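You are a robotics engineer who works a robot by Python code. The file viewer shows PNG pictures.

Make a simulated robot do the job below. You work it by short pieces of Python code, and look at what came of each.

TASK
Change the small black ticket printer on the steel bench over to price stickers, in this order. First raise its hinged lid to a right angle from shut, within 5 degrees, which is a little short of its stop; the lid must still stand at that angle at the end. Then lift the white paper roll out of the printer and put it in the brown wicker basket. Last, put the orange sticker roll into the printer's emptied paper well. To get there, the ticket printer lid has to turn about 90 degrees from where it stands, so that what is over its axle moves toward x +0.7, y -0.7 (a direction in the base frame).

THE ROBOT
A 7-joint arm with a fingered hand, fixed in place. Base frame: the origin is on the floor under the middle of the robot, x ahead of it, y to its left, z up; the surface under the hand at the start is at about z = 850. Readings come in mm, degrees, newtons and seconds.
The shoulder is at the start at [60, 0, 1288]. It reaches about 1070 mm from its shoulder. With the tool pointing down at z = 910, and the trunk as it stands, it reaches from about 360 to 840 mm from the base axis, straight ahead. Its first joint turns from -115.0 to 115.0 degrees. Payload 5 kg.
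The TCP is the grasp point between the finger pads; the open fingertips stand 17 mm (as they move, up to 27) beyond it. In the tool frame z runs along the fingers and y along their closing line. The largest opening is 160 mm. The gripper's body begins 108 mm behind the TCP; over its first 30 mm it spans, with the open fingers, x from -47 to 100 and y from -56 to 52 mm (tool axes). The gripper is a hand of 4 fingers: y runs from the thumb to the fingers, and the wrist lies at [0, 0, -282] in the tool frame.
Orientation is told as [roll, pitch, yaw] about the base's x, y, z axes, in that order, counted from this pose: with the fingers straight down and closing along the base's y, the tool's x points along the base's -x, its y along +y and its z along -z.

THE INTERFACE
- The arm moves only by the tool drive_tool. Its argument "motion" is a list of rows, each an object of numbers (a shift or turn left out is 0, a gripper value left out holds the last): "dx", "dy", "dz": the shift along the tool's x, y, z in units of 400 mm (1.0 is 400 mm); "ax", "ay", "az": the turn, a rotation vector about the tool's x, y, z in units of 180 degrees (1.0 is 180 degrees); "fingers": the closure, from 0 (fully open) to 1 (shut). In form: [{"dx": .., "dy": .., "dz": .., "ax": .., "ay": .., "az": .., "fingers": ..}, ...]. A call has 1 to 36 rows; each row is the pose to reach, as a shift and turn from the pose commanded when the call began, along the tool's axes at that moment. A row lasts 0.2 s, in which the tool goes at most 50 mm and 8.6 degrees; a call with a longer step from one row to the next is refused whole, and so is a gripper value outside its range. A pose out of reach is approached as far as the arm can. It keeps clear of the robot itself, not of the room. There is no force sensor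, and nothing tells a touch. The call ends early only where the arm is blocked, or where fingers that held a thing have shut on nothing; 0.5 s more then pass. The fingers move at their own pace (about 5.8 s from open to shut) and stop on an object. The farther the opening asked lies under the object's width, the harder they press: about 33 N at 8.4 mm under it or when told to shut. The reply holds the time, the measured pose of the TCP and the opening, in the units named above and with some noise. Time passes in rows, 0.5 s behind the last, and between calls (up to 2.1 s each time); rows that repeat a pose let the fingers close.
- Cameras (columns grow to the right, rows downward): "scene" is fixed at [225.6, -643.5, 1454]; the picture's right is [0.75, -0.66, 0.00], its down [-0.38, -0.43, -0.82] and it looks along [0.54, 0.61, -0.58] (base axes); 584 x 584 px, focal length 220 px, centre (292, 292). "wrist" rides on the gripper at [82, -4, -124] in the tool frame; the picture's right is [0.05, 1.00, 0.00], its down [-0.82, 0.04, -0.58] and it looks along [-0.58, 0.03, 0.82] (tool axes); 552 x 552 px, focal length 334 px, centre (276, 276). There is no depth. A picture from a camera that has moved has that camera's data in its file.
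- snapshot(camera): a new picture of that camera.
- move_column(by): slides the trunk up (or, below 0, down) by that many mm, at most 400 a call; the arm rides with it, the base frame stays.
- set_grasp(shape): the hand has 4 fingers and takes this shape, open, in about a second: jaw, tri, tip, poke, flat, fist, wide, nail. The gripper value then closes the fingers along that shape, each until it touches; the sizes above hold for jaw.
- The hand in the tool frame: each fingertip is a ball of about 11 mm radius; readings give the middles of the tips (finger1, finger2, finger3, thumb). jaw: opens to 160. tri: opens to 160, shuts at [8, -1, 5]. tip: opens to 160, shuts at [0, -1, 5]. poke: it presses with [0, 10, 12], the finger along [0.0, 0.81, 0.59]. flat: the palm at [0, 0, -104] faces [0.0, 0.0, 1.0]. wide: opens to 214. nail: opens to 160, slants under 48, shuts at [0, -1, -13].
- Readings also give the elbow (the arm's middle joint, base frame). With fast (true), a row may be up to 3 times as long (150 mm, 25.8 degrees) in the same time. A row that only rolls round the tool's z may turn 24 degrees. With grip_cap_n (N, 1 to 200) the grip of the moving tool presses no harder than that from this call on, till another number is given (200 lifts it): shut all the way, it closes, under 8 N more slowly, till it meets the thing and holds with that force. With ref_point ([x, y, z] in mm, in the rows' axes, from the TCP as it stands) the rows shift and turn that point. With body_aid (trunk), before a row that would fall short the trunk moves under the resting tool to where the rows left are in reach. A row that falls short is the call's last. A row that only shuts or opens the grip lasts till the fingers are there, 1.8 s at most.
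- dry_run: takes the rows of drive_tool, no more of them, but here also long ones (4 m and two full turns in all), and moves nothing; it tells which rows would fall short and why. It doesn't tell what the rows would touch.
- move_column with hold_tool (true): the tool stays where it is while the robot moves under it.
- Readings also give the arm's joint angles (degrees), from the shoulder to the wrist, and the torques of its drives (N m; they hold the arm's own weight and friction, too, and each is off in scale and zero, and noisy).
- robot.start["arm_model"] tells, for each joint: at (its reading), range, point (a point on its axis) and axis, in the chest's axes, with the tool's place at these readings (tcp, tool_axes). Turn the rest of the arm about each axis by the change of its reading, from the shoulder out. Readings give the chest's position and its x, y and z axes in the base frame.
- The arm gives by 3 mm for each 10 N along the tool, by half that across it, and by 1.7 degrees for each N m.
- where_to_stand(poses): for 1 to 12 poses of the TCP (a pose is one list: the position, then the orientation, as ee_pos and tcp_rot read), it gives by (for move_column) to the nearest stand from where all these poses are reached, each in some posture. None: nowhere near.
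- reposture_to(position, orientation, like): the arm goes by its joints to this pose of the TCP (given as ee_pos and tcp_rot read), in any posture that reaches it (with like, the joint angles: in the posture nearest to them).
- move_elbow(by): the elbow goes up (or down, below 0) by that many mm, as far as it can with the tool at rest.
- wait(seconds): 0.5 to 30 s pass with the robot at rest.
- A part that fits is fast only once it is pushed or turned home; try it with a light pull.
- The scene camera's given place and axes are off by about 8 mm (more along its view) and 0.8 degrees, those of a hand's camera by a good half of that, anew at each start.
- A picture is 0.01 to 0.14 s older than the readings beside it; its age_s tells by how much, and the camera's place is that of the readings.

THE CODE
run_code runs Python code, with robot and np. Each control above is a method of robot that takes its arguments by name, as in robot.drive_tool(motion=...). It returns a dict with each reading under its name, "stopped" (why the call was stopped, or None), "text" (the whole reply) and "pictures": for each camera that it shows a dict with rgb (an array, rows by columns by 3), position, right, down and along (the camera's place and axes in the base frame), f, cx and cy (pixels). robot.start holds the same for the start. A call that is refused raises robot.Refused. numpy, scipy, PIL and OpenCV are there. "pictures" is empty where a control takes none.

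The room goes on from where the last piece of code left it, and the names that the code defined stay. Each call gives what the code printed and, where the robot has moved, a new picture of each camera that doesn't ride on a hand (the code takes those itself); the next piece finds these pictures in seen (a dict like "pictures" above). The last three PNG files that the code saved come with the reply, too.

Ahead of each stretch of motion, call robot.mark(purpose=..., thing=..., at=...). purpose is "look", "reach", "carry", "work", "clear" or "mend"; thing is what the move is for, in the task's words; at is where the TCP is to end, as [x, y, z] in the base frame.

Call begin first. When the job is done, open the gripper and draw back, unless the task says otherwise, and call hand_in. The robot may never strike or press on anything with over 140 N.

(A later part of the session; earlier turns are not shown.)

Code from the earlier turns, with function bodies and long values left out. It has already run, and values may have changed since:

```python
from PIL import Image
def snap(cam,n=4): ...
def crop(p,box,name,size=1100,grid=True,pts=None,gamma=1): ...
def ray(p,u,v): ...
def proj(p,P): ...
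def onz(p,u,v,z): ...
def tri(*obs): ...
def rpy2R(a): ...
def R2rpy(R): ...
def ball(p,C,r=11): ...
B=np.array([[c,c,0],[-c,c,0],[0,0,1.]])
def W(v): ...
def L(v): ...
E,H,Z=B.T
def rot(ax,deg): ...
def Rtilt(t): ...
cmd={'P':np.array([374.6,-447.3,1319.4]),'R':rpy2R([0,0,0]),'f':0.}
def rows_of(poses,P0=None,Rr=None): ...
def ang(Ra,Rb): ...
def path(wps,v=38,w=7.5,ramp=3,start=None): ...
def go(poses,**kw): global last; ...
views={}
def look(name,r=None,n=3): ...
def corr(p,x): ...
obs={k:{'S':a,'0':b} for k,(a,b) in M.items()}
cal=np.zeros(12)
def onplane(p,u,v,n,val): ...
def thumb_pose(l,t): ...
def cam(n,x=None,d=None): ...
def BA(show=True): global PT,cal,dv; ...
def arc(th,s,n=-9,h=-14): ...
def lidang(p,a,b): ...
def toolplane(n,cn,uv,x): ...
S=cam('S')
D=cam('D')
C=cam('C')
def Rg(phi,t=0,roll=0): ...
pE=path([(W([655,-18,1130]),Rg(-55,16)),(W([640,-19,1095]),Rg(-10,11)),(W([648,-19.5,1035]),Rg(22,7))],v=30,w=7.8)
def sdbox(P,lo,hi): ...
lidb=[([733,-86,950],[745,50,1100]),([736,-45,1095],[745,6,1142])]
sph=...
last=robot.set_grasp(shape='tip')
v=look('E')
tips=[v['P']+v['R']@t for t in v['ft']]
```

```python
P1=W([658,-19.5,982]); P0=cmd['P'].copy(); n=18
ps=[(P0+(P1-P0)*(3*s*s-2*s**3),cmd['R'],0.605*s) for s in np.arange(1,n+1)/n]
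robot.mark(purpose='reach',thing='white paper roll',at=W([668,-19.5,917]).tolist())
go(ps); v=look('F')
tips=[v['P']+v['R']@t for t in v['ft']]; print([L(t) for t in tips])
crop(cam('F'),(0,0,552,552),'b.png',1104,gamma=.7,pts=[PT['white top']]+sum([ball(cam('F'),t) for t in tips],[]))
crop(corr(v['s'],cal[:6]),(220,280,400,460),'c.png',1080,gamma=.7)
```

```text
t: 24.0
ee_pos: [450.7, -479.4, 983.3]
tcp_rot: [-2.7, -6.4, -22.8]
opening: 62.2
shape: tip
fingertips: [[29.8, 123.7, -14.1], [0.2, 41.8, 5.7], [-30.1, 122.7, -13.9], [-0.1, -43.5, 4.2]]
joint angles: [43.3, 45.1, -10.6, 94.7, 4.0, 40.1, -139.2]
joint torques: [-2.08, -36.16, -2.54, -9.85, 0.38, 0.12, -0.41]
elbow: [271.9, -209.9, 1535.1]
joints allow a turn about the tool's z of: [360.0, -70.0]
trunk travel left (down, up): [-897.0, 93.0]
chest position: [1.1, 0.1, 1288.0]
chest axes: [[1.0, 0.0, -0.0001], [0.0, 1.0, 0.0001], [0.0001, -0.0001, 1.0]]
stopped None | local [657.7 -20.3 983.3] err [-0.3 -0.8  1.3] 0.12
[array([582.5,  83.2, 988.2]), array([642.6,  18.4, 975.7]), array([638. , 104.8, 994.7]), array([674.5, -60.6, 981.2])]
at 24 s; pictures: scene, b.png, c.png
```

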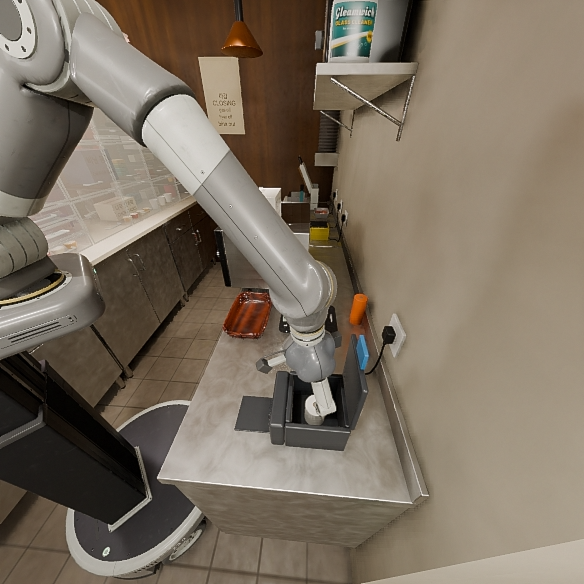

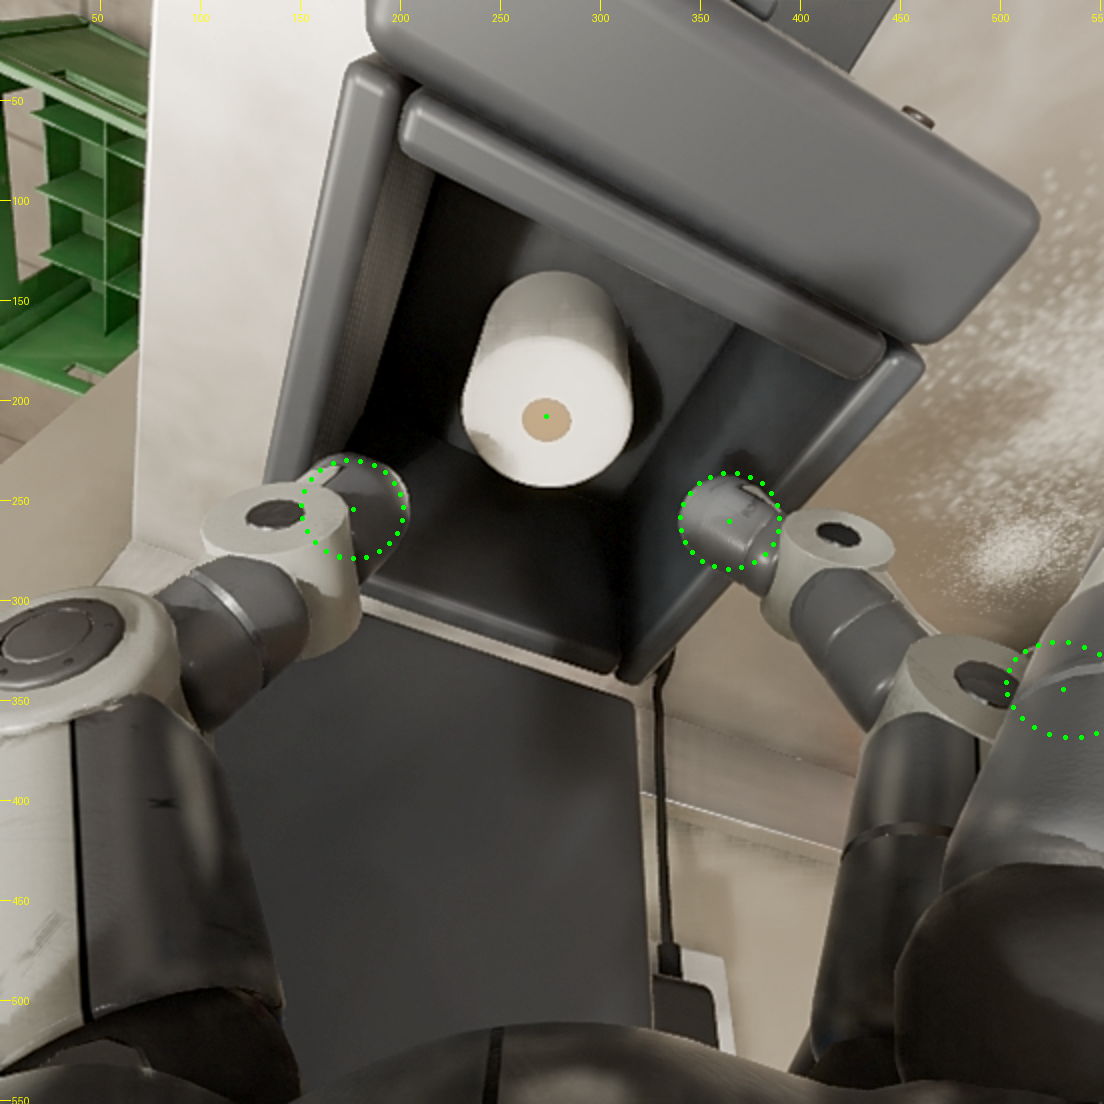

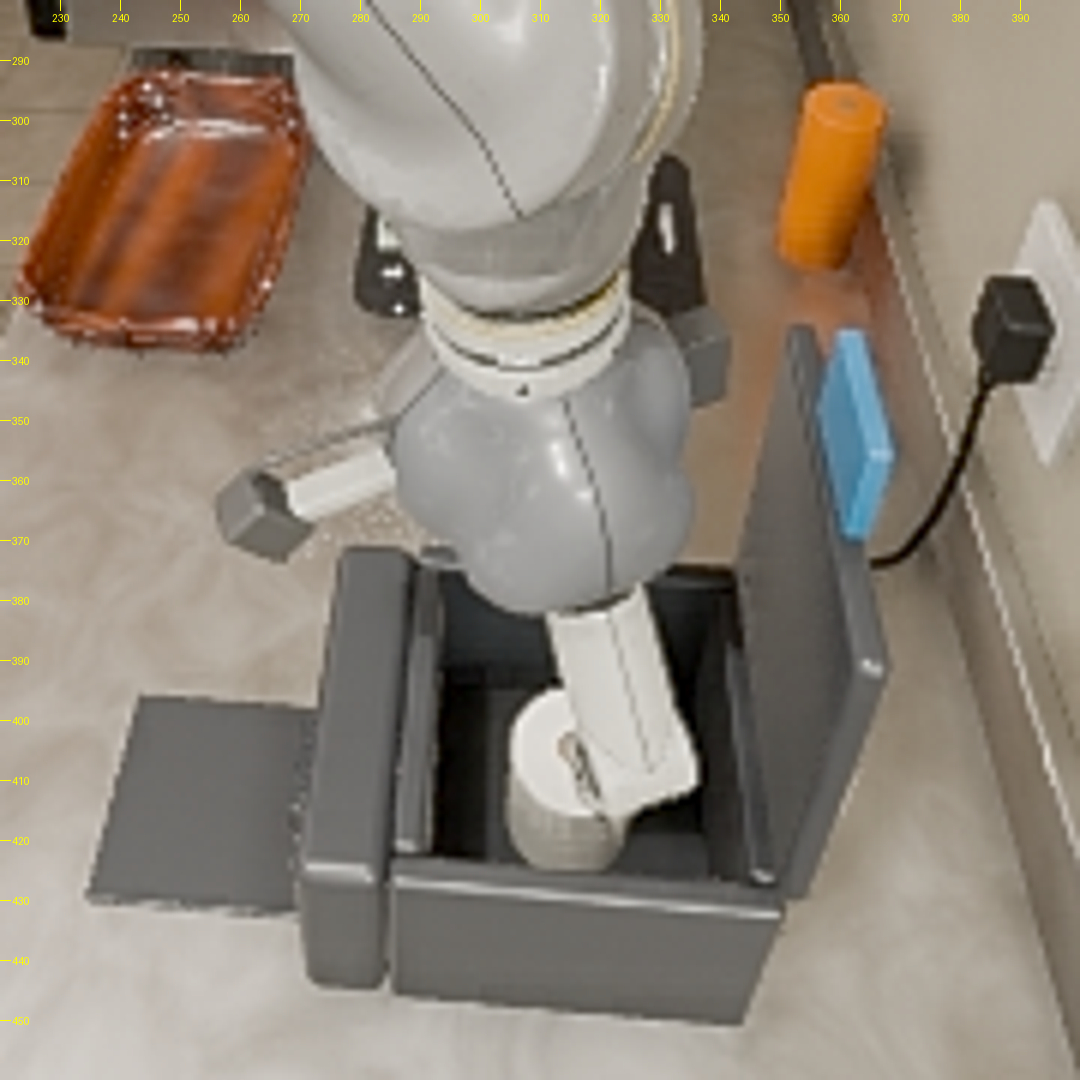

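```python
obs['white top']['E']=(271,186.5); obs['white top']['F']=(273.3,210)
obs['led']['E']=(411,63.5); obs['led']['F']=(459,58.5)
del obs['led']['E'],obs['led']['F']
obs['fw n']={'D':(70,229),'S':(288.5,420.5),'E':(219,66),'F':(205,58)}
obs['fw f']={'D':(17,77),'C':(189,92),'S':(291,375),'E':(396,155),'F':(436,177.5)}
BA()
for hw in (12,13,14,15):
    print(hw,'thumb',toolplane('F','w',(137.5,257),hw),toolplane('F','w',(23,320),hw),'f2',toolplane('F','w',(419.5,267),hw),toolplane('F','w',(495,342),hw))
F=cam('F')
print([onplane(F,*a,Z,951) for a in ((518,108),(466,170),(184,10),(203,38))])
print([onplane(F,*a,Z,945) for a in ((201,60),(165,230),(445,175),(312,335),(210,80),(425,190),(190,287),(300,322))])
```

```text
[7.58, -0.09, -2.92, -0.83, 0.53, -0.36, 1.15, 1.37, 0.63, 0.23, -0.23, 0.13] 27.666826555817067 {'0': [-0.15, -0.03, -0.12, -0.02, -0.08, 0.04], 'A': [-0.08, -0.22, 0.06, 0.1, 0.0, -0.08], 'B': [0.46, -0.04, -0.01, 0.02, 0.09, 0.02], 'C': [-0.12, 0.58, 0.02, -0.15, -0.03, -0.05], 'D': [0.03, -0.15, -0.09, 0.04, -0.01, 0.05], 'E': [0.26, -0.02, -0.13, 0.02, 0.04, 0.06], 'F': [-0.12, 0.08, 0.29, -0.01, -0.0, -0.04]}
lid nf [592.4 -85.5 962.4] [[-0.0, -0.1], [-0.6, -0.8], [0.5, -0.2]]
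lid nb [735.7 -84.9 958. ] [[-0.2, 0.1], [-0.1, 0.3]]
lid fb [738.1  48.4 955. ] [[-0.2, 0.2], [-0.1, 0.4]]
lid ff [592.3  47.3 958.3] [[0.3, -0.1], [-0.2, 0.4], [-1.3, -2.2], [0.2, 0.1]]
tab nf [549.6 -44.6 962.2] [[0.0, 0.1], [0.2, -0.2], [0.2, 0.1]]
tab ff [550.2   4.8 963. ] [[0.2, -0.2], [0.3, 0.5], [-0.8, -0.0]]
tab fb [589.8   5.4 961.1] [[0.2, -0.3], [-0.1, -0.2], [-0.2, -0.1]]
tab nb [588.9 -45.  964. ] [[-0.2, 0.1], [-0.1, 0.0], [0.3, 0.0]]
tray nf [470.2 -63.7 852.7] [[0.1, 0.4], [0.2, -0.1], [0.4, -0.2], [0.3, -0.1], [-0.3, 0.2]]
tray ff [470.1  24.2 851.7] [[-0.2, -0.0], [-0.1, -0.0], [0.0, -0.0]]
orange top [843.8 368.3 960.6] [[-0.1, 0.1], [-0.0, 0.2]]
splash [ 879.9 -170.9  898.6] [[-0.1, 0.1], [-0.1, -0.4], [1.6, 0.1]]
splash2 [ 871.1 -170.6  895.8] [[0.1, -0.1], [0.1, -0.3]]
flour [674.1 215.2 857.6] [[-0.4, -0.6], [-1.1, 0.8], [-0.6, -0.4]]
logo [741.7 354.9 864.1] [[-0.1, -0.2], [0.1, 0.4], [-0.3, -0.0]]
led [563.   20.  924.6] [[0.3, 0.1], [-0.0, 0.2], [-0.1, -0.0]]
paper2 [564.1  14.8 891.2] [[0.0, 0.0], [-0.0, 0.0]]
white top [669.7 -19.3 917.2] [[0.0, -0.8], [0.6, 0.0], [0.4, 0.1], [0.0, -0.2], [0.1, -0.7]]
fw n [605.5 -75.5 946.4] [[-0.3, -0.1], [-0.4, 0.3], [0.1, -0.5], [-0.1, 0.8]]
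fw f [604.9  36.8 945.3] [[0.1, -0.3], [-0.4, 0.5], [0.1, 0.2], [0.3, 0.8], [-0.1, -0.2]]
[ 1.   1.1 -0.   1.2 -1.   0.6 -0.7 -5.8  0.2  0.1 -0.1 -0.5  0.5 -0.3
 -0.3  0.2 -0.1 -0.4 -0.3  0.1  0.2  0.1  0.   0.8 -0.3  0.3 -0.2 -0.7
  0.2 -0.8  0.3  0.6  0.3 -0.6  0.9  0.1]
12 thumb [ 12.  -50.7 -18.2] [ 12.  -70.7 -53.5] f2 [ 12.   55.3 -17. ] [ 12.   63.6 -55.4]
13 thumb [ 13.  -50.  -19.8] [ 13.  -69.7 -54.5] f2 [ 13.   54.4 -18.5] [ 13.   62.6 -56.4]
14 thumb [ 14.  -49.3 -21.3] [ 14.  -68.7 -55.5] f2 [ 14.   53.6 -20.1] [ 14.   61.6 -57.4]
15 thumb [ 15.  -48.6 -22.9] [ 15.  -67.7 -56.6] f2 [ 15.   52.7 -21.7] [ 15.   60.6 -58.4]
[array([567.8,  41.7, 951. ]), array([595.3,  42.7, 951. ]), array([593.6, -85.5, 951. ]), array([598.5, -77.2, 951. ])]
[array([606.8, -77. , 945. ]), array([692.9, -72.8, 945. ]), array([602.3,  39.9, 945. ]), array([734.3,  42. , 945. ]), array([611.9, -71.7, 945. ]), array([612.2,  36.9, 945. ]), array([729. , -48.9, 945. ]), array([725.9,  28.1, 945. ])]
at 24 s; pictures: none, as the robot has not moved
```

```python
from scipy.optimize import minimize
S=cam('S');F=cam('F');D=cam('D');C=cam('C');Ee=cam('E');Bc=cam('B')
# straight edges along e or h: intersect sight planes of several views
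def edge(ax,*o):
    A=[];b=[]; idx=[i for i in range(3) if i!=ax]
    for p,u,v in o:
        oo,d=ray(p,u,v); oo=L(oo)[idx]; d=L(d)[idx]; n=np.array([-d[1],d[0]]); n/=np.linalg.norm(n); A.append(n); b.append(n@oo)
    x=np.linalg.lstsq(np.array(A),np.array(b),rcond=None)[0]; return x,np.array(A)@x-b
print('far wall inner',edge(0,(D,110,75),(C,260,89),(S,315,376),(F,380,247)))
print('near wall inner',edge(0,(D,150,226),(S,315,425.2),(F,181,150)))
print('far wall outer',edge(0,(S,315,372.8),(F,410,247),(D,110,55),(Bc,500,100)))
print('front wall inner',edge(1,(F,320,136),(C,204,160),(S,293,400)))
print('back wall inner',edge(1,(F,250,304),(D,208,150),(S,342,400)))
print('block far end',edge(0,(S,283,371),(F,495,142),(C,140,66),(Bc,390,101)))
for n,uv in (('F',(335.5,363)),('E',(332.8,345)),('F',(341,340)),('F',(335,345))):
    v=views[n]
    for z in (-115,-135,-155):
        o,d=ray(S,*uv); o=v['R'].T@(o-v['P']); d=v['R'].T@d; print(n,uv,o+d*(z-o[2])/d[2])
crop(views['F']['w'],(300,20,552,360),'a.png',1200,gamma=.55)
```

```text
far wall inner (array([ 38.7, 944.8]), array([-0.2,  0.2, -0.3,  0.3]))
near wall inner (array([-78.8, 945.6]), array([ 2.3,  1.3, -3.3]))
far wall outer (array([ 49.7, 946.3]), array([ 1.9, -1.6, -1.3,  1.1]))
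front wall inner (array([613.4, 939.3]), array([-0.1,  0.1,  0. ]))
back wall inner (array([729.4, 941.2]), array([ 0. ,  0.4, -0.5]))
block far end (array([ 50.2, 941.7]), array([ 0.1, -0.1,  0. , -0. ]))
F (335.5, 363) [ -39.8  -32.4 -115. ]
F (335.5, 363) [ -32.8  -45.4 -135. ]
F (335.5, 363) [ -25.9  -58.5 -155. ]
E (332.8, 345) [ -38.3  -33.5 -115. ]
E (332.8, 345) [ -30.5  -48.8 -135. ]
E (332.8, 345) [ -22.7  -64.2 -155. ]
F (341, 340) [ -76.6   13.7 -115. ]
F (341, 340) [ -67.6   -1.9 -135. ]
F (341, 340) [ -58.7  -17.5 -155. ]
F (335, 345) [ -59.1    6.8 -115. ]
F (335, 345) [ -51.1   -8.4 -135. ]
F (335, 345) [ -43.1  -23.7 -155. ]
at 24 s; pictures: a.png
```

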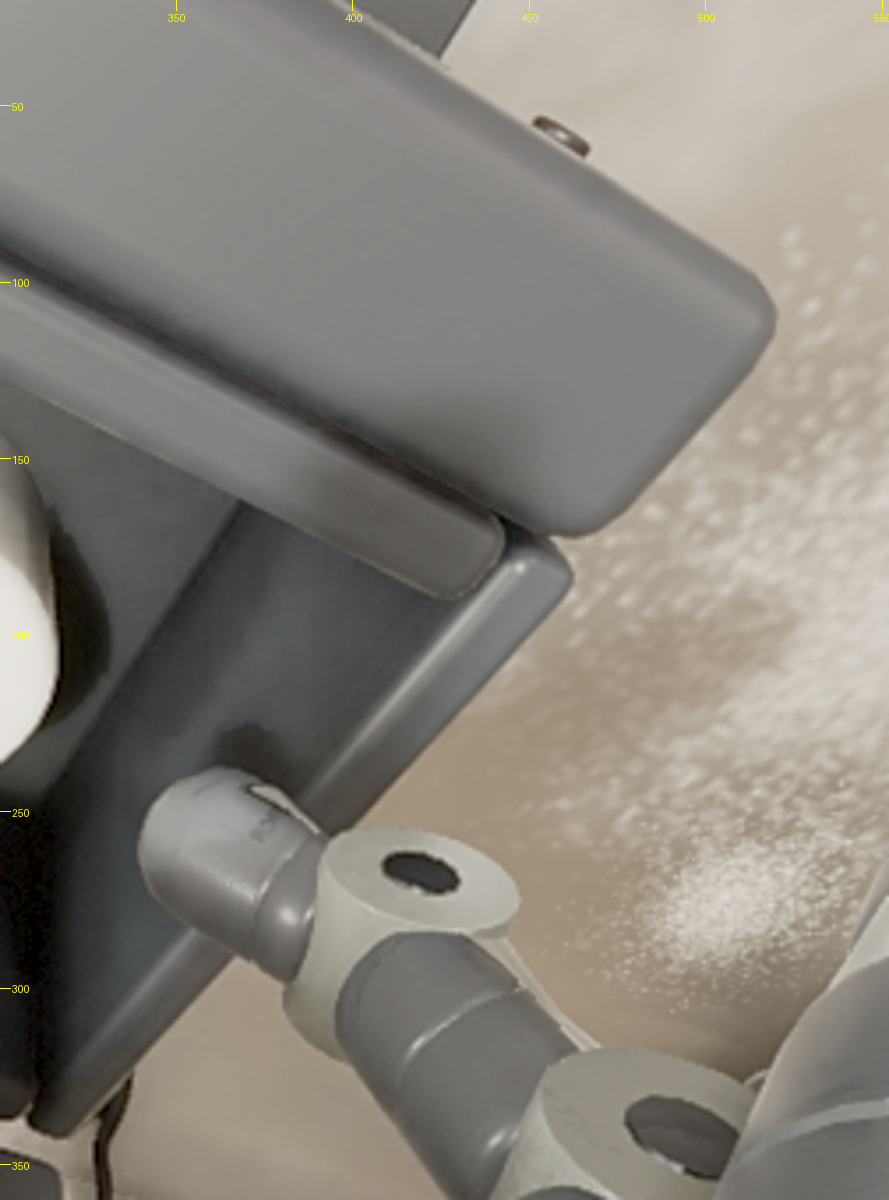

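```python
RC=np.array([669.7,-19.3]); RT=917.; RR=26.2
def rb(P,lo,hi,r): return sdbox(P,np.array(lo)+r,np.array(hi)-r)-r
boxes={'far':([599,37.8,850],[739,49.5,947],2),'near':([599,-87,850],[739,-75.7,947],2),'front':([599,-76,850],[611,38,947],2),'back':([728.5,-76,850],[739,38,947],2),'block':([566,-86,850],[599,48,951],4),'lid':([733.5,-86,950],[745,50,1100],2),'tab':([736,-45,1095],[745,6,1142],1)}
def chain(pts,rs,n=6):
    P=[];R=[]
    for i in range(len(pts)-1):
        for t in np.linspace(0,1,n if i==0 else n+4): P.append(np.array(pts[i])*(1-t)+np.array(pts[i+1])*t); R.append(rs[i])
    return np.array(P),np.array(R)
def hand(shape,o):
    d=(o-62.2)/2; parts={}
    parts['th']=chain([[0,-43.7-d,4.2],[0,-49.5-.85*d,-20.5],[0,-68-.55*d,-56],[0,-42,-114]],[12.7,13.3,15])
    for nm,x in (('f1',30),('f2',0),('f3',-30)):
        act=nm=='f2' or shape=='jaw' or (shape=='tri' and nm=='f1')
        parts[nm]=chain([[x,42+d,5.7],[x,55+.85*d,-17.5],[x,62.5+.55*d,-56],[x,39,-114]] if act else [[x,123,-14],[x,107,-33],[x,80.5,-64.5],[x,39,-114]],[11,11.5,13])
    return parts
def Rl(phi,lx,ly): return B.T@rpy2R([0,0,-45+phi])@rot([1,0,0],lx)@rot([0,1,0],ly)
def clear(shape,o,P,R,rc=RC,det=False):
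    out={}
    for nm,(Q,r_) in hand(shape,o).items():
        X=P+Q@R.T
        for k,b in boxes.items(): out[nm+'-'+k]=(rb(X,*b)-r_).min()
        q=np.c_[np.linalg.norm(X[:,:2]-rc,axis=1)-RR,X[:,2]-RT]
        out[nm+'-roll']=(np.linalg.norm(np.maximum(q,0),axis=1)+np.minimum(q.max(1),0)-r_).min()
    return out
def opt(shape,phi0,depth,shift=0):
    def un(x): return x[0],np.r_[RC+x[1:3],RT+x[3]],Rl(*x[4:7]),RC+x[7:9]
    def con(x):
        o,P,R,rc=un(x); cl=np.array(list(clear(shape,o,P,R,rc).values()))-x[9]
        hd=hand(shape,o); tips=[P+R@hd[k][0][0] for k in (['th','f2'] if shape=='tip' else ['th','f1','f2'])]
        xr=(R.T@(np.r_[rc,RT-depth]-P))[0]
        return np.r_[cl,[RT-depth-t[2] for t in tips],xr+1,(1 if shape=='tip' else 20)-xr]
    s=minimize(lambda x:-x[9],[55,0,0,0,phi0,0,0,0,0,-5],constraints={'type':'ineq','fun':con},bounds=[(35,70),(-30,30),(-30,30),(-30,30),(phi0-50,phi0+50),(-30,30),(-35,35),(-shift-.01,shift+.01),(-shift-.01,shift+.01),(-30,10)],method='SLSQP',options={'maxiter':80,'eps':1e-3})
    cl=clear(shape,*un(s.x)); print(shape,depth,shift,s.x,{k:round(float(v),1) for k,v in cl.items() if v<s.x[9]+1.5})
    return s.x
for sh in ('tip','tri'):
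    for phi in (35,135,-35,-135):
        opt(sh,phi,4)
for sh in ('tip','tri'):
    opt(sh,40,1); opt(sh,40,8); opt(sh,40,8,8)
```

```text
tip 4 0 [53.4 -0.1 -0.5 -0.8 34.8 -3.6 11.5 -0.  -0.   0.4] {'th-near': 0.4, 'th-lid': 0.4, 'th-roll': 0.4, 'f1-block': 0.4, 'f2-far': 0.4, 'f2-roll': 0.4}
tip 4 0 [ 68.   -7.5  -5.   -5.4 129.5  -9.    1.8  -0.    0.   -2.4] {'th-back': -2.4, 'th-lid': -2.4, 'th-roll': -2.4, 'f2-front': -2.4, 'f3-block': -2.4}
tip 4 0 [ 58.3  16.9   3.2 -13.5 -70.1 -10.6 -14.4  -0.    0.  -15.9] {'th-front': -15.4, 'th-roll': -15.3, 'f2-back': -14.5, 'f3-lid': -15.9}
tip 4 0 [ 70.   27.8 -25.5 -30.  -88.5 -29.2 -35.   -0.   -0.  -15.3] {'f1-lid': -15.6, 'f2-back': -14.1, 'f3-lid': -15.3}
tri 4 0 [48.9 11.8  8.4 -1.7 37.9 -5.4 -8.8  0.  -0.   1.2] {'th-near': 1.2, 'th-lid': 1.2, 'th-roll': 1.2, 'f1-front': 1.2, 'f1-roll': 1.2, 'f2-far': 1.2, 'f2-roll': 1.2}
tri 4 0 [ 47.6 -10.6  13.   -1.4 128.   -4.9  -8.1   0.    0.    0.6] {'th-far': 0.6, 'th-lid': 0.6, 'th-roll': 0.6, 'f1-near': 0.6, 'f1-roll': 0.6, 'f2-front': 0.6, 'f3-block': 0.6}
tri 4 0 [ 49.3   5.4   5.3  -5.4 -25.9   5.4  -6.3   0.   -0.  -13.7] {'f1-far': -15.6, 'f2-far': -13.6}
tri 4 0 [  51.5   -8.8   -6.2   -2.4 -141.7   -6.3   -2.9   -0.     0.     0.9] {'th-far': 0.9, 'th-front': 0.9, 'th-roll': 0.9, 'f1-back': 0.9, 'f1-lid': 0.9, 'f2-near': 0.9, 'f2-roll': 0.9}
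tip 1 0 [54.7 -0.2 -0.5  2.3 35.1 -3.4 10.3 -0.  -0.   1.1] {'th-near': 1.1, 'th-lid': 1.1, 'th-roll': 1.1, 'f1-block': 1.1, 'f2-far': 1.1, 'f2-roll': 1.1}
tip 8 0 [51.4 -0.1 -0.4 -4.9 34.5 -3.8 13.2 -0.   0.  -0.6] {'th-near': -0.6, 'th-lid': -0.6, 'th-roll': -0.6, 'f1-block': -0.6, 'f2-far': -0.6, 'f2-roll': -0.6}
tip 8 8 [51.7 -8.  -1.4 -5.6 35.5 -4.8 17.4 -8.  -0.9 -0.5] {'th-near': -0.5, 'th-lid': -0.5, 'th-roll': -0.5, 'f1-block': -0.5, 'f2-far': -0.5, 'f2-roll': -0.5}
tri 1 0 [49.5 11.8  8.4  0.9 37.8 -6.  -9.6  0.  -0.   1.4] {'th-near': 1.4, 'th-lid': 1.4, 'th-roll': 1.4, 'f1-front': 1.4, 'f1-roll': 1.4, 'f2-far': 1.4, 'f2-roll': 1.4}
tri 8 0 [48.  11.7  8.5 -5.3 38.1 -4.8 -7.8  0.  -0.   0.7] {'th-near': 0.7, 'th-back': 1.9, 'th-lid': 0.7, 'th-roll': 0.7, 'f1-front': 0.7, 'f1-roll': 0.7, 'f2-far': 0.7, 'f2-roll': 0.7}
tri 8 8 [49.4 13.   4.3 -3.1 36.7 -1.2 -6.4 -1.  -8.   1.6] {'th-near': 1.6, 'th-lid': 1.6, 'th-roll': 1.6, 'f1-front': 1.6, 'f1-roll': 1.6, 'f2-far': 1.6}
at 24 s; pictures: none, as the robot has not moved
```

```python
ims=[]
for n,box in (('A',(160,255,260,355)),('B',(170,320,270,420)),('C',(205,280,305,380)),('D',(290,250,390,350)),('E',(260,285,360,385)),('F',(265,305,365,405))):
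    crop(views[n]['s'],box,'t.png',600,gamma=.8); ims.append(np.array(Image.open('t.png')))
import os; os.remove('t.png')
Image.fromarray(np.vstack([np.hstack(ims[:3]),np.hstack(ims[3:])])).save('a.png')
```

```text
at 24 s; pictures: a.png
```

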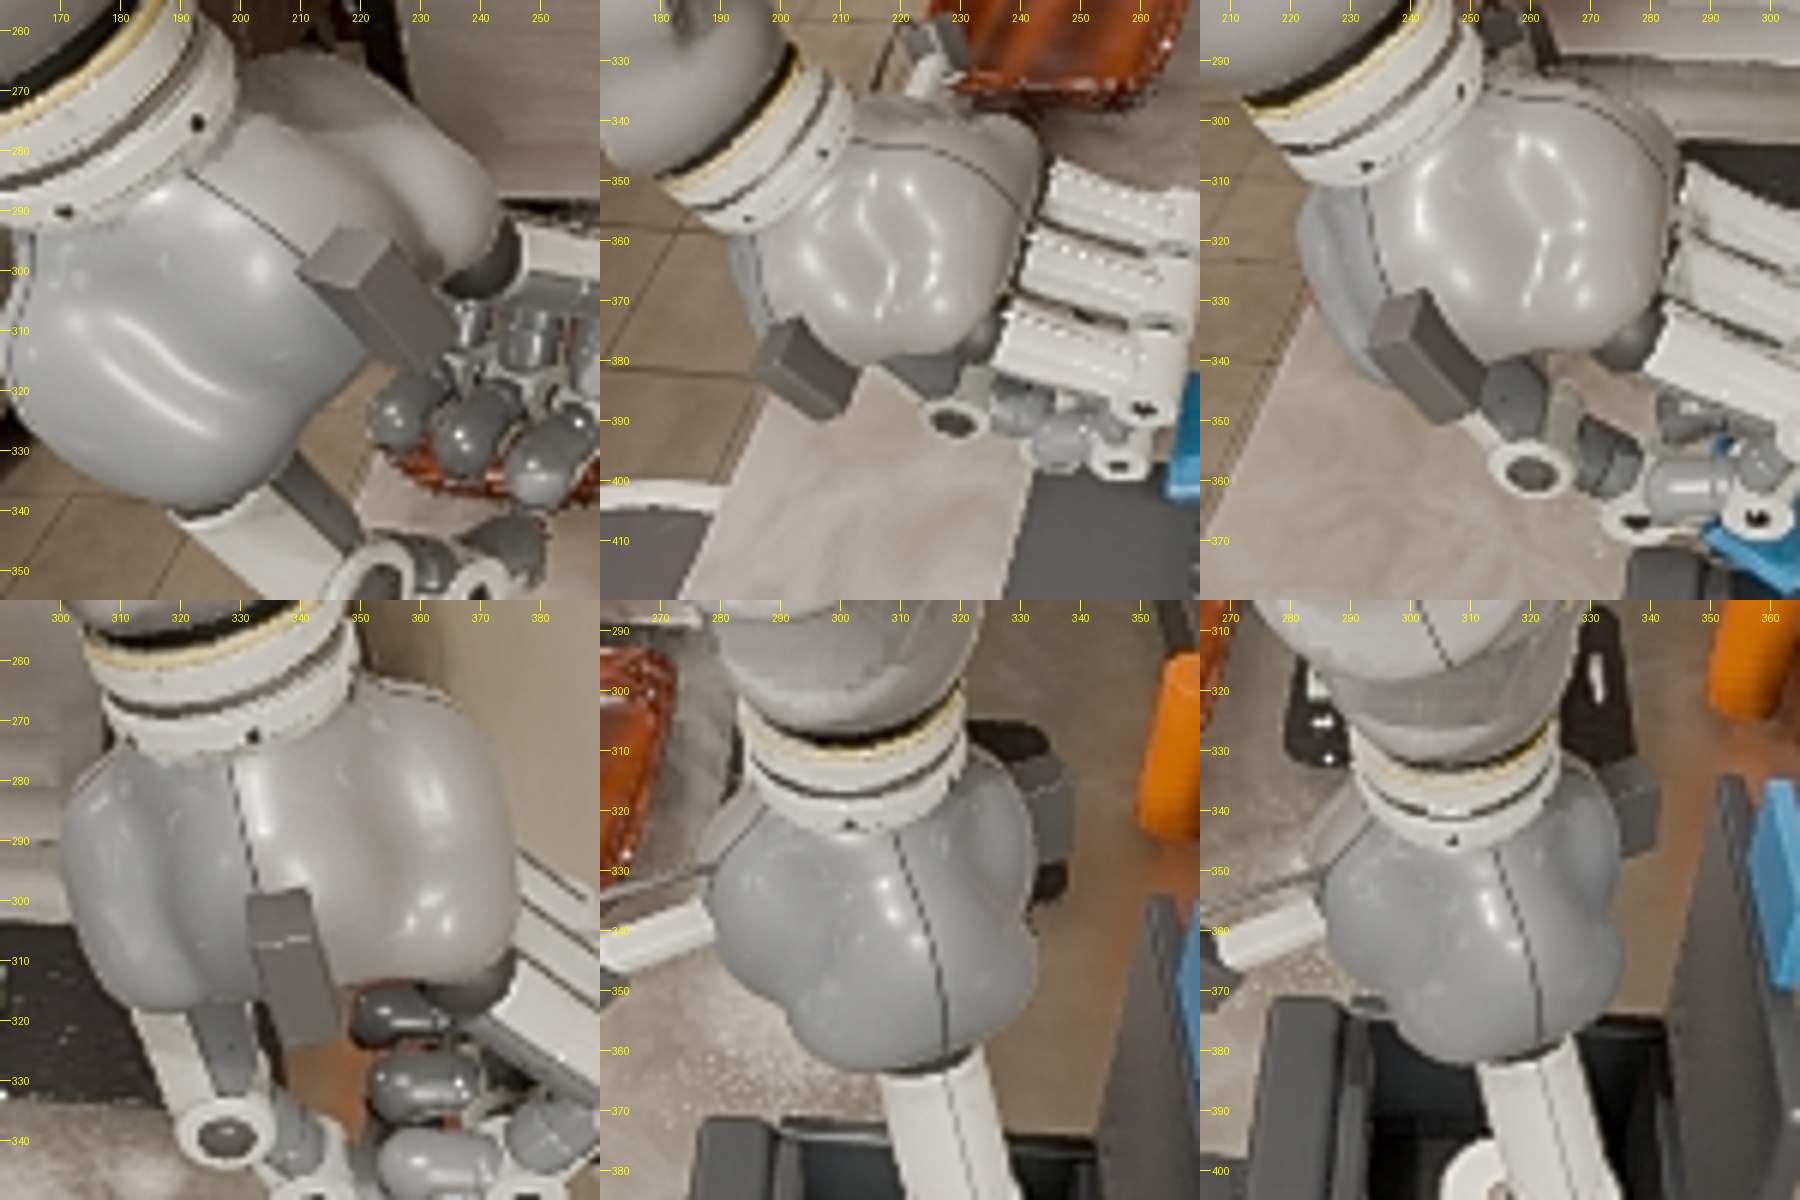

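```python
def Stool(n):
    v=views[n]; q=dict(cam('S')); q['position']=v['R'].T@(q['position']-v['P'])
    for k in ('right','down','along'): q[k]=v['R'].T@q[k]
    return q
for nm,o in {'outer top thumb':[('A',218.5,303),('B',195.7,381),('C',233,338),('D',333,307.5),('E',339,315.5),('F',341.5,336)],'outer top fing':[('A',225,295),('C',240.3,336.7),('D',342.5,306.3)],'outer bot thumb':[('B',206,389.7),('C',245,350.7),('D',337,325),('E',338,328),('F',340.5,347)],'inner top fing':[('A',216,293),('B',203.3,372.5),('C',242,327.7),('D',340.5,297.7)]}.items():
    print(nm,*tri(*[(Stool(n),u,v) for n,u,v in o]))
# palm ellipsoid overlay
def ell(c_,r_,n=400,p=2.6):
    u=np.random.RandomState(0).randn(n,3); u/=(np.abs(u)**p).sum(1,keepdims=True)**(1/p); return np.array(c_)+u*np.array(r_)
palm=np.vstack([ell([0,20,-150],[49,38,42],1500,3),ell([0,-30,-148],[34,30,42],1000,2.6)])
ims=[]
for n,box in (('A',(150,255,250,355)),('0',(190,40,330,180)),('C',(205,280,305,380)),('D',(290,250,390,350)),('E',(260,285,360,385)),('F',(265,305,365,405))):
    v=views[n]; crop(corr(v['s'],cal[:6]),box,'t.png',600,gamma=.8,pts=(v['P']+palm@v['R'].T)[::2]); ims.append(np.array(Image.open('t.png')))
os.remove('t.png')
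Image.fromarray(np.vstack([np.hstack(ims[:3]),np.hstack(ims[3:])])).save('a.png')
```

```text
outer top thumb [ -62.5   -7.1 -155.5] [array([-0.8,  1.1]), array([-0.5,  0.6]), array([-0.3,  1.1]), array([-0.2,  0.8]), array([-0.8, -0.8]), array([-1.4, -0.6])]
outer top fing [ -63.     6.5 -155.8] [array([-0.2,  0.7]), array([-0.4, -0. ]), array([ 0.9, -0.3])]
outer bot thumb [ -61.8   -8.5 -124.5] [array([ 0.6, -0.1]), array([-1.2,  0.6]), array([0.1, 0. ]), array([ 0.1, -0.2]), array([-0.6, -0.1])]
inner top fing [ -46.5    5.9 -156.5] [array([-0.4,  0.3]), array([-0.3, -0.5]), array([-0. ,  0.6]), array([0.7, 0.1])]
at 24 s; pictures: a.png
```

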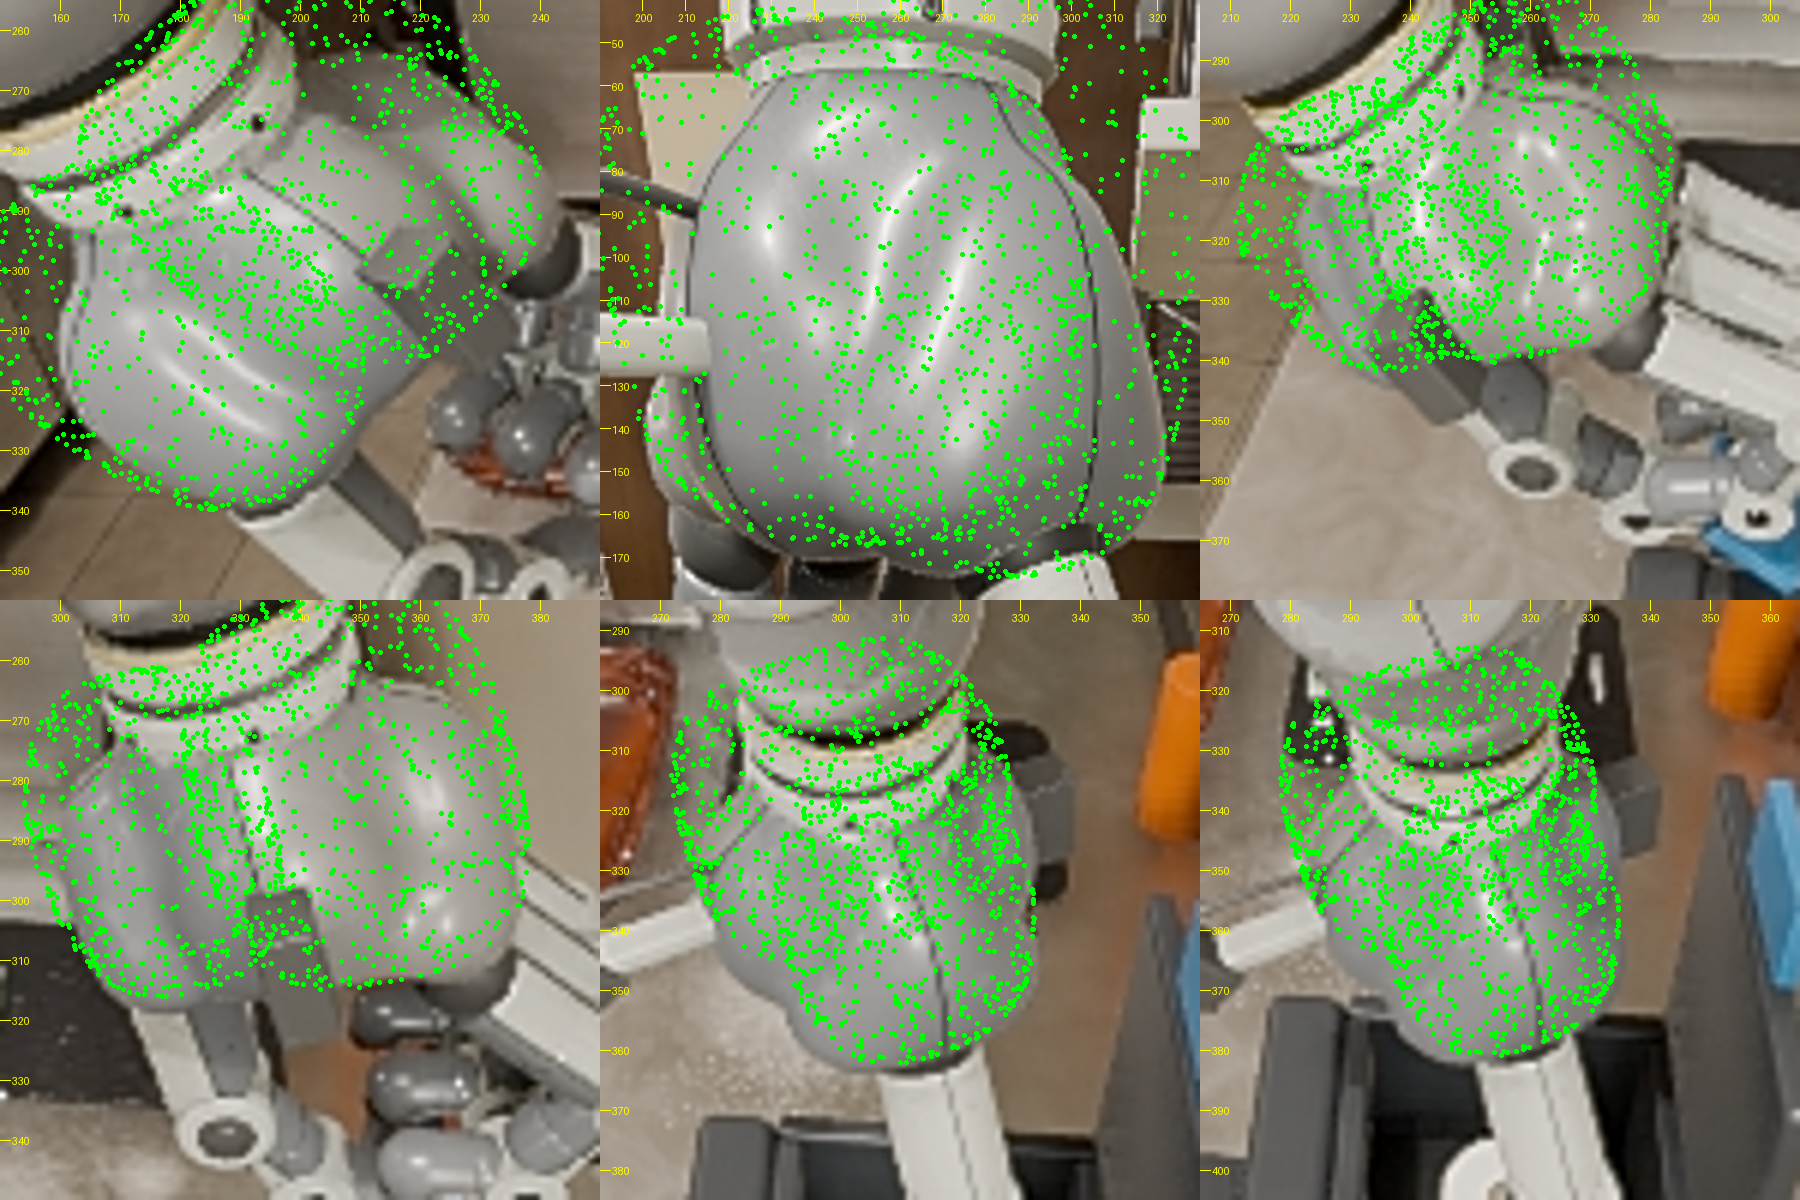

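```python
boxes={'far':([599,38.2,850],[739,49.5,947],2),'near':([599,-87,850],[739,-76.3,947],2),'front':([599,-76,850],[611.5,38,947],2),'back':([728.5,-76,850],[739,38,947],2),'block':([566,-86,850],[599,48.5,948],4),'lid':([733.5,-86,952],[745,50,1100],2),'tab':([736,-45,1095],[745,6,1142],1)}
palm=np.vstack([ell([0,16,-140],[50,38,32],300,3),ell([0,-28,-138],[34,30,32],300,2.6),[[-63,y,z] for y in(-8,7) for z in(-124,-156)],[[r_*np.cos(a),r_*np.sin(a),z] for a in np.linspace(0,6.28,16) for r_,z in((36,-190),(40,-215),(50,-240),(58,-280))]])
_hand=hand if '_hand' not in globals() else _hand
def hand(shape,o):
    p=_hand(shape,o); p['palm']=(palm,np.zeros(len(palm))); return p
def opt(shape,phi0,depth,shift=0,lm=3,lean=30):
    def un(x): return x[0],np.r_[RC+x[1:3],RT+x[3]],Rl(*x[4:7]),RC+x[7:9]
    def con(x):
        o,P,R,rc=un(x); cl=np.array([v-(lm if k.endswith('lid') else 0) for k,v in clear(shape,o,P,R,rc).items()])-x[9]
        hd=hand(shape,o); tips=[P+R@hd[k][0][0] for k in (['th','f2'] if shape=='tip' else ['th','f1','f2'])]
        xr=(R.T@(np.r_[rc,RT-depth]-P))[0]
        return np.r_[cl,[RT-depth-t[2] for t in tips],xr+1,(1 if shape=='tip' else 20)-xr]
    s=minimize(lambda x:-x[9]+.001*(x[5]**2+x[6]**2),[55,0,0,0,phi0,0,0,0,0,-5],constraints={'type':'ineq','fun':con},bounds=[(35,70),(-30,30),(-30,30),(-30,30),(phi0-50,phi0+50),(-lean,lean),(-lean,lean),(-shift-.01,shift+.01),(-shift-.01,shift+.01),(-30,10)],method='SLSQP',options={'maxiter':80,'eps':1e-3})
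    cl=clear(shape,*un(s.x)); print(shape,depth,shift,s.x,{k:round(float(v),1) for k,v in cl.items() if v<s.x[9]+3.5})
    return s.x
for sh,phi,d,sf in (('tip',35,2,0),('tip',35,5,0),('tip',145,5,0),('tip',35,5,20),('tri',38,5,0),('tri',38,9,0),('tri',38,5,5),('tri',38,5,20),('tri',-140,5,0),('tri',-140,5,20)): opt(sh,phi,d,sf)
print('lid underside low edge',edge(1,(F,280,339),(Ee,240,283),(D,217.5,150)),edge(1,(F,280,339),(S,346,400)))
```

```text
tip 2 0 [54.   0.8  0.7  3.  31.8 -1.1  0.1 -0.   0.   0.5] {'th-near': 0.5, 'th-roll': 0.5, 'f1-block': 0.5, 'f2-far': 0.5, 'f2-roll': 1.0, 'palm-lid': 3.5}
tip 5 0 [53.1  0.6  1.  -0.  31.3 -1.1  0.5 -0.   0.  -0.4] {'th-near': -0.4, 'th-roll': -0.4, 'f1-far': 2.7, 'f1-block': -0.4, 'f2-far': -0.4, 'f2-roll': 0.9, 'palm-lid': 2.6}
tip 5 0 [ 52.9  -0.5   0.4  -0.2 147.4  -1.4  -4.5  -0.   -0.    0.2] {'th-far': 0.2, 'th-roll': 0.2, 'f2-near': 0.2, 'f2-roll': 0.2, 'f3-block': 0.2, 'palm-lid': 3.2}
tip 5 20 [ 54.2 -17.3   3.9  -3.7  37.6  -6.5   5.9 -17.    4.9   0.7] {'th-near': 0.7, 'th-roll': 0.7, 'f1-block': 0.7, 'f2-far': 0.7, 'f2-front': 0.7, 'f2-roll': 0.7, 'palm-lid': 3.7, 'palm-tab': 1.1}
tri 5 0 [48.3 12.   8.  -2.3 36.  -4.7 -9.2  0.  -0.   0.8] {'th-near': 0.8, 'th-lid': 3.8, 'th-roll': 0.8, 'f1-front': 0.8, 'f1-roll': 0.8, 'f2-far': 0.8, 'f2-roll': 0.8}
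tri 9 0 [47.3 11.9  8.1 -5.8 36.2 -4.1 -8.2  0.  -0.   0.4] {'th-near': 0.4, 'th-lid': 3.4, 'th-roll': 0.4, 'f1-front': 0.4, 'f1-roll': 0.4, 'f2-far': 0.4, 'f2-roll': 0.4}
tri 5 5 [50.1 13.6  2.9 -0.9 34.4  0.1 -7.4  1.9 -5.   1.6] {'th-near': 1.6, 'th-lid': 4.6, 'th-roll': 1.6, 'f1-front': 1.6, 'f1-roll': 1.6, 'f2-far': 1.6, 'f2-roll': 1.6}
tri 5 20 [50.1 13.5  2.6 -1.  34.4  0.3 -7.   1.7 -5.3  1.6] {'th-near': 1.6, 'th-lid': 4.6, 'th-roll': 1.6, 'f1-front': 1.6, 'f1-roll': 1.6, 'f2-far': 1.6, 'f2-roll': 1.6}
tri 5 0 [  51.3   -8.4   -5.4   -3.3 -143.5   -6.3    0.    -0.     0.     0.5] {'th-far': 0.5, 'th-front': 0.5, 'th-roll': 0.5, 'f1-back': 2.3, 'f1-lid': 3.5, 'f2-near': 0.5, 'f2-roll': 0.5}
tri 5 20 [  51.4  -11.2    1.1   -0.9 -144.2    0.1    3.1    1.2   10.     2.3] {'th-far': 2.3, 'th-front': 2.3, 'th-roll': 2.3, 'f1-back': 4.5, 'f1-lid': 5.3, 'f1-roll': 2.3, 'f2-near': 2.3, 'f2-roll': 2.3}
lid underside low edge (array([734.1, 958.4]), array([ 0.3, -0.4,  0.1])) (array([736. , 956.3]), array([-0., -0.]))
at 24 s; pictures: none, as the robot has not moved
```

```python
Rw=B@Rl(32.3,-1,-0.5)
ps=path([(W([667,-19,965]),Rw,0.648),(W([670.2,-18.7,950]),Rw,0.648),(W([670.2,-18.7,933]),Rw,0.648)],v=9,w=3,ramp=2)
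for q in ps:
    cl=clear('tip',159*(1-q[2])-.6,L(q[0]),B.T@q[1]); k=min(cl,key=cl.get); print(L(q[0]),k,round(cl[k],1),round(cl['palm-tab'],1))
robot.mark(purpose='reach',thing='white paper roll',at=W([670.2,-18.7,917]).tolist())
go(ps); v=look('G')
tips=[v['P']+v['R']@t for t in v['ft']]; print([L(t) for t in tips])
def circ(c_,r_,z,n=36): return [W([c_[0]+r_*np.cos(a),c_[1]+r_*np.sin(a),z]) for a in np.linspace(0,6.283,n)]
crop(cam('G'),(76,80,476,480),'b.png',1200,gamma=.6,pts=[PT['white top']]+circ(RC,RR,RT)+ball(cam('G'),tips[1])+ball(cam('G'),tips[3],12.7))
crop(corr(v['s'],cal[:6]),(240,310,390,460),'c.png',1050,gamma=.7)
```

```text
[659.1 -19.5 981.4] f2-far 23.1 29.5
[661.3 -19.4 978.7] th-near 22.2 24.4
[663.4 -19.2 974.6] palm-lid 17.4 19.5
[665.4 -19.1 969.4] palm-lid 12.3 14.8
[667.6 -19.  963.3] palm-lid 8.2 10.6
[669.7 -18.7 954.8] palm-lid 6.0 8.4
[670.2 -18.7 946.1] palm-lid 5.5 8.0
[670.2 -18.7 937.4] f2-far 5.1 8.2
[670.2 -18.7 933. ] f2-far 3.0 10.1
t: 26.3
ee_pos: [459.8, -488.7, 932.3]
tcp_rot: [1.0, -0.5, -12.9]
opening: 55.8
shape: tip
fingertips: [[30.9, 124.2, -14.7], [-0.5, 37.5, 7.4], [-29.9, 121.9, -11.9], [-0.1, -40.7, 3.5]]
joint angles: [46.1, 55.0, -7.6, 83.0, -2.3, 49.8, -148.6]
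joint torques: [-2.36, -39.01, -2.04, -9.61, 0.49, 0.37, -0.35]
elbow: [293.1, -247.3, 1478.6]
joints allow a turn about the tool's z of: [360.0, -50.0]
trunk travel left (down, up): [-897.0, 93.0]
chest position: [1.0, 0.0, 1288.0]
chest axes: [[1.0, -0.0001, 0.0], [0.0001, 1.0, 0.0003], [0.0, -0.0003, 1.0]]
stopped None | local [670.7 -20.4 932.3] err [ 0.5 -1.7 -0.7] 0.19
[array([578.5,  68. , 948.9]), array([651.2,  11.7, 925.6]), array([631.3,  98.5, 946.6]), array([692.4, -54.8, 928.1])]
at 26 s; pictures: scene, b.png, c.png
```

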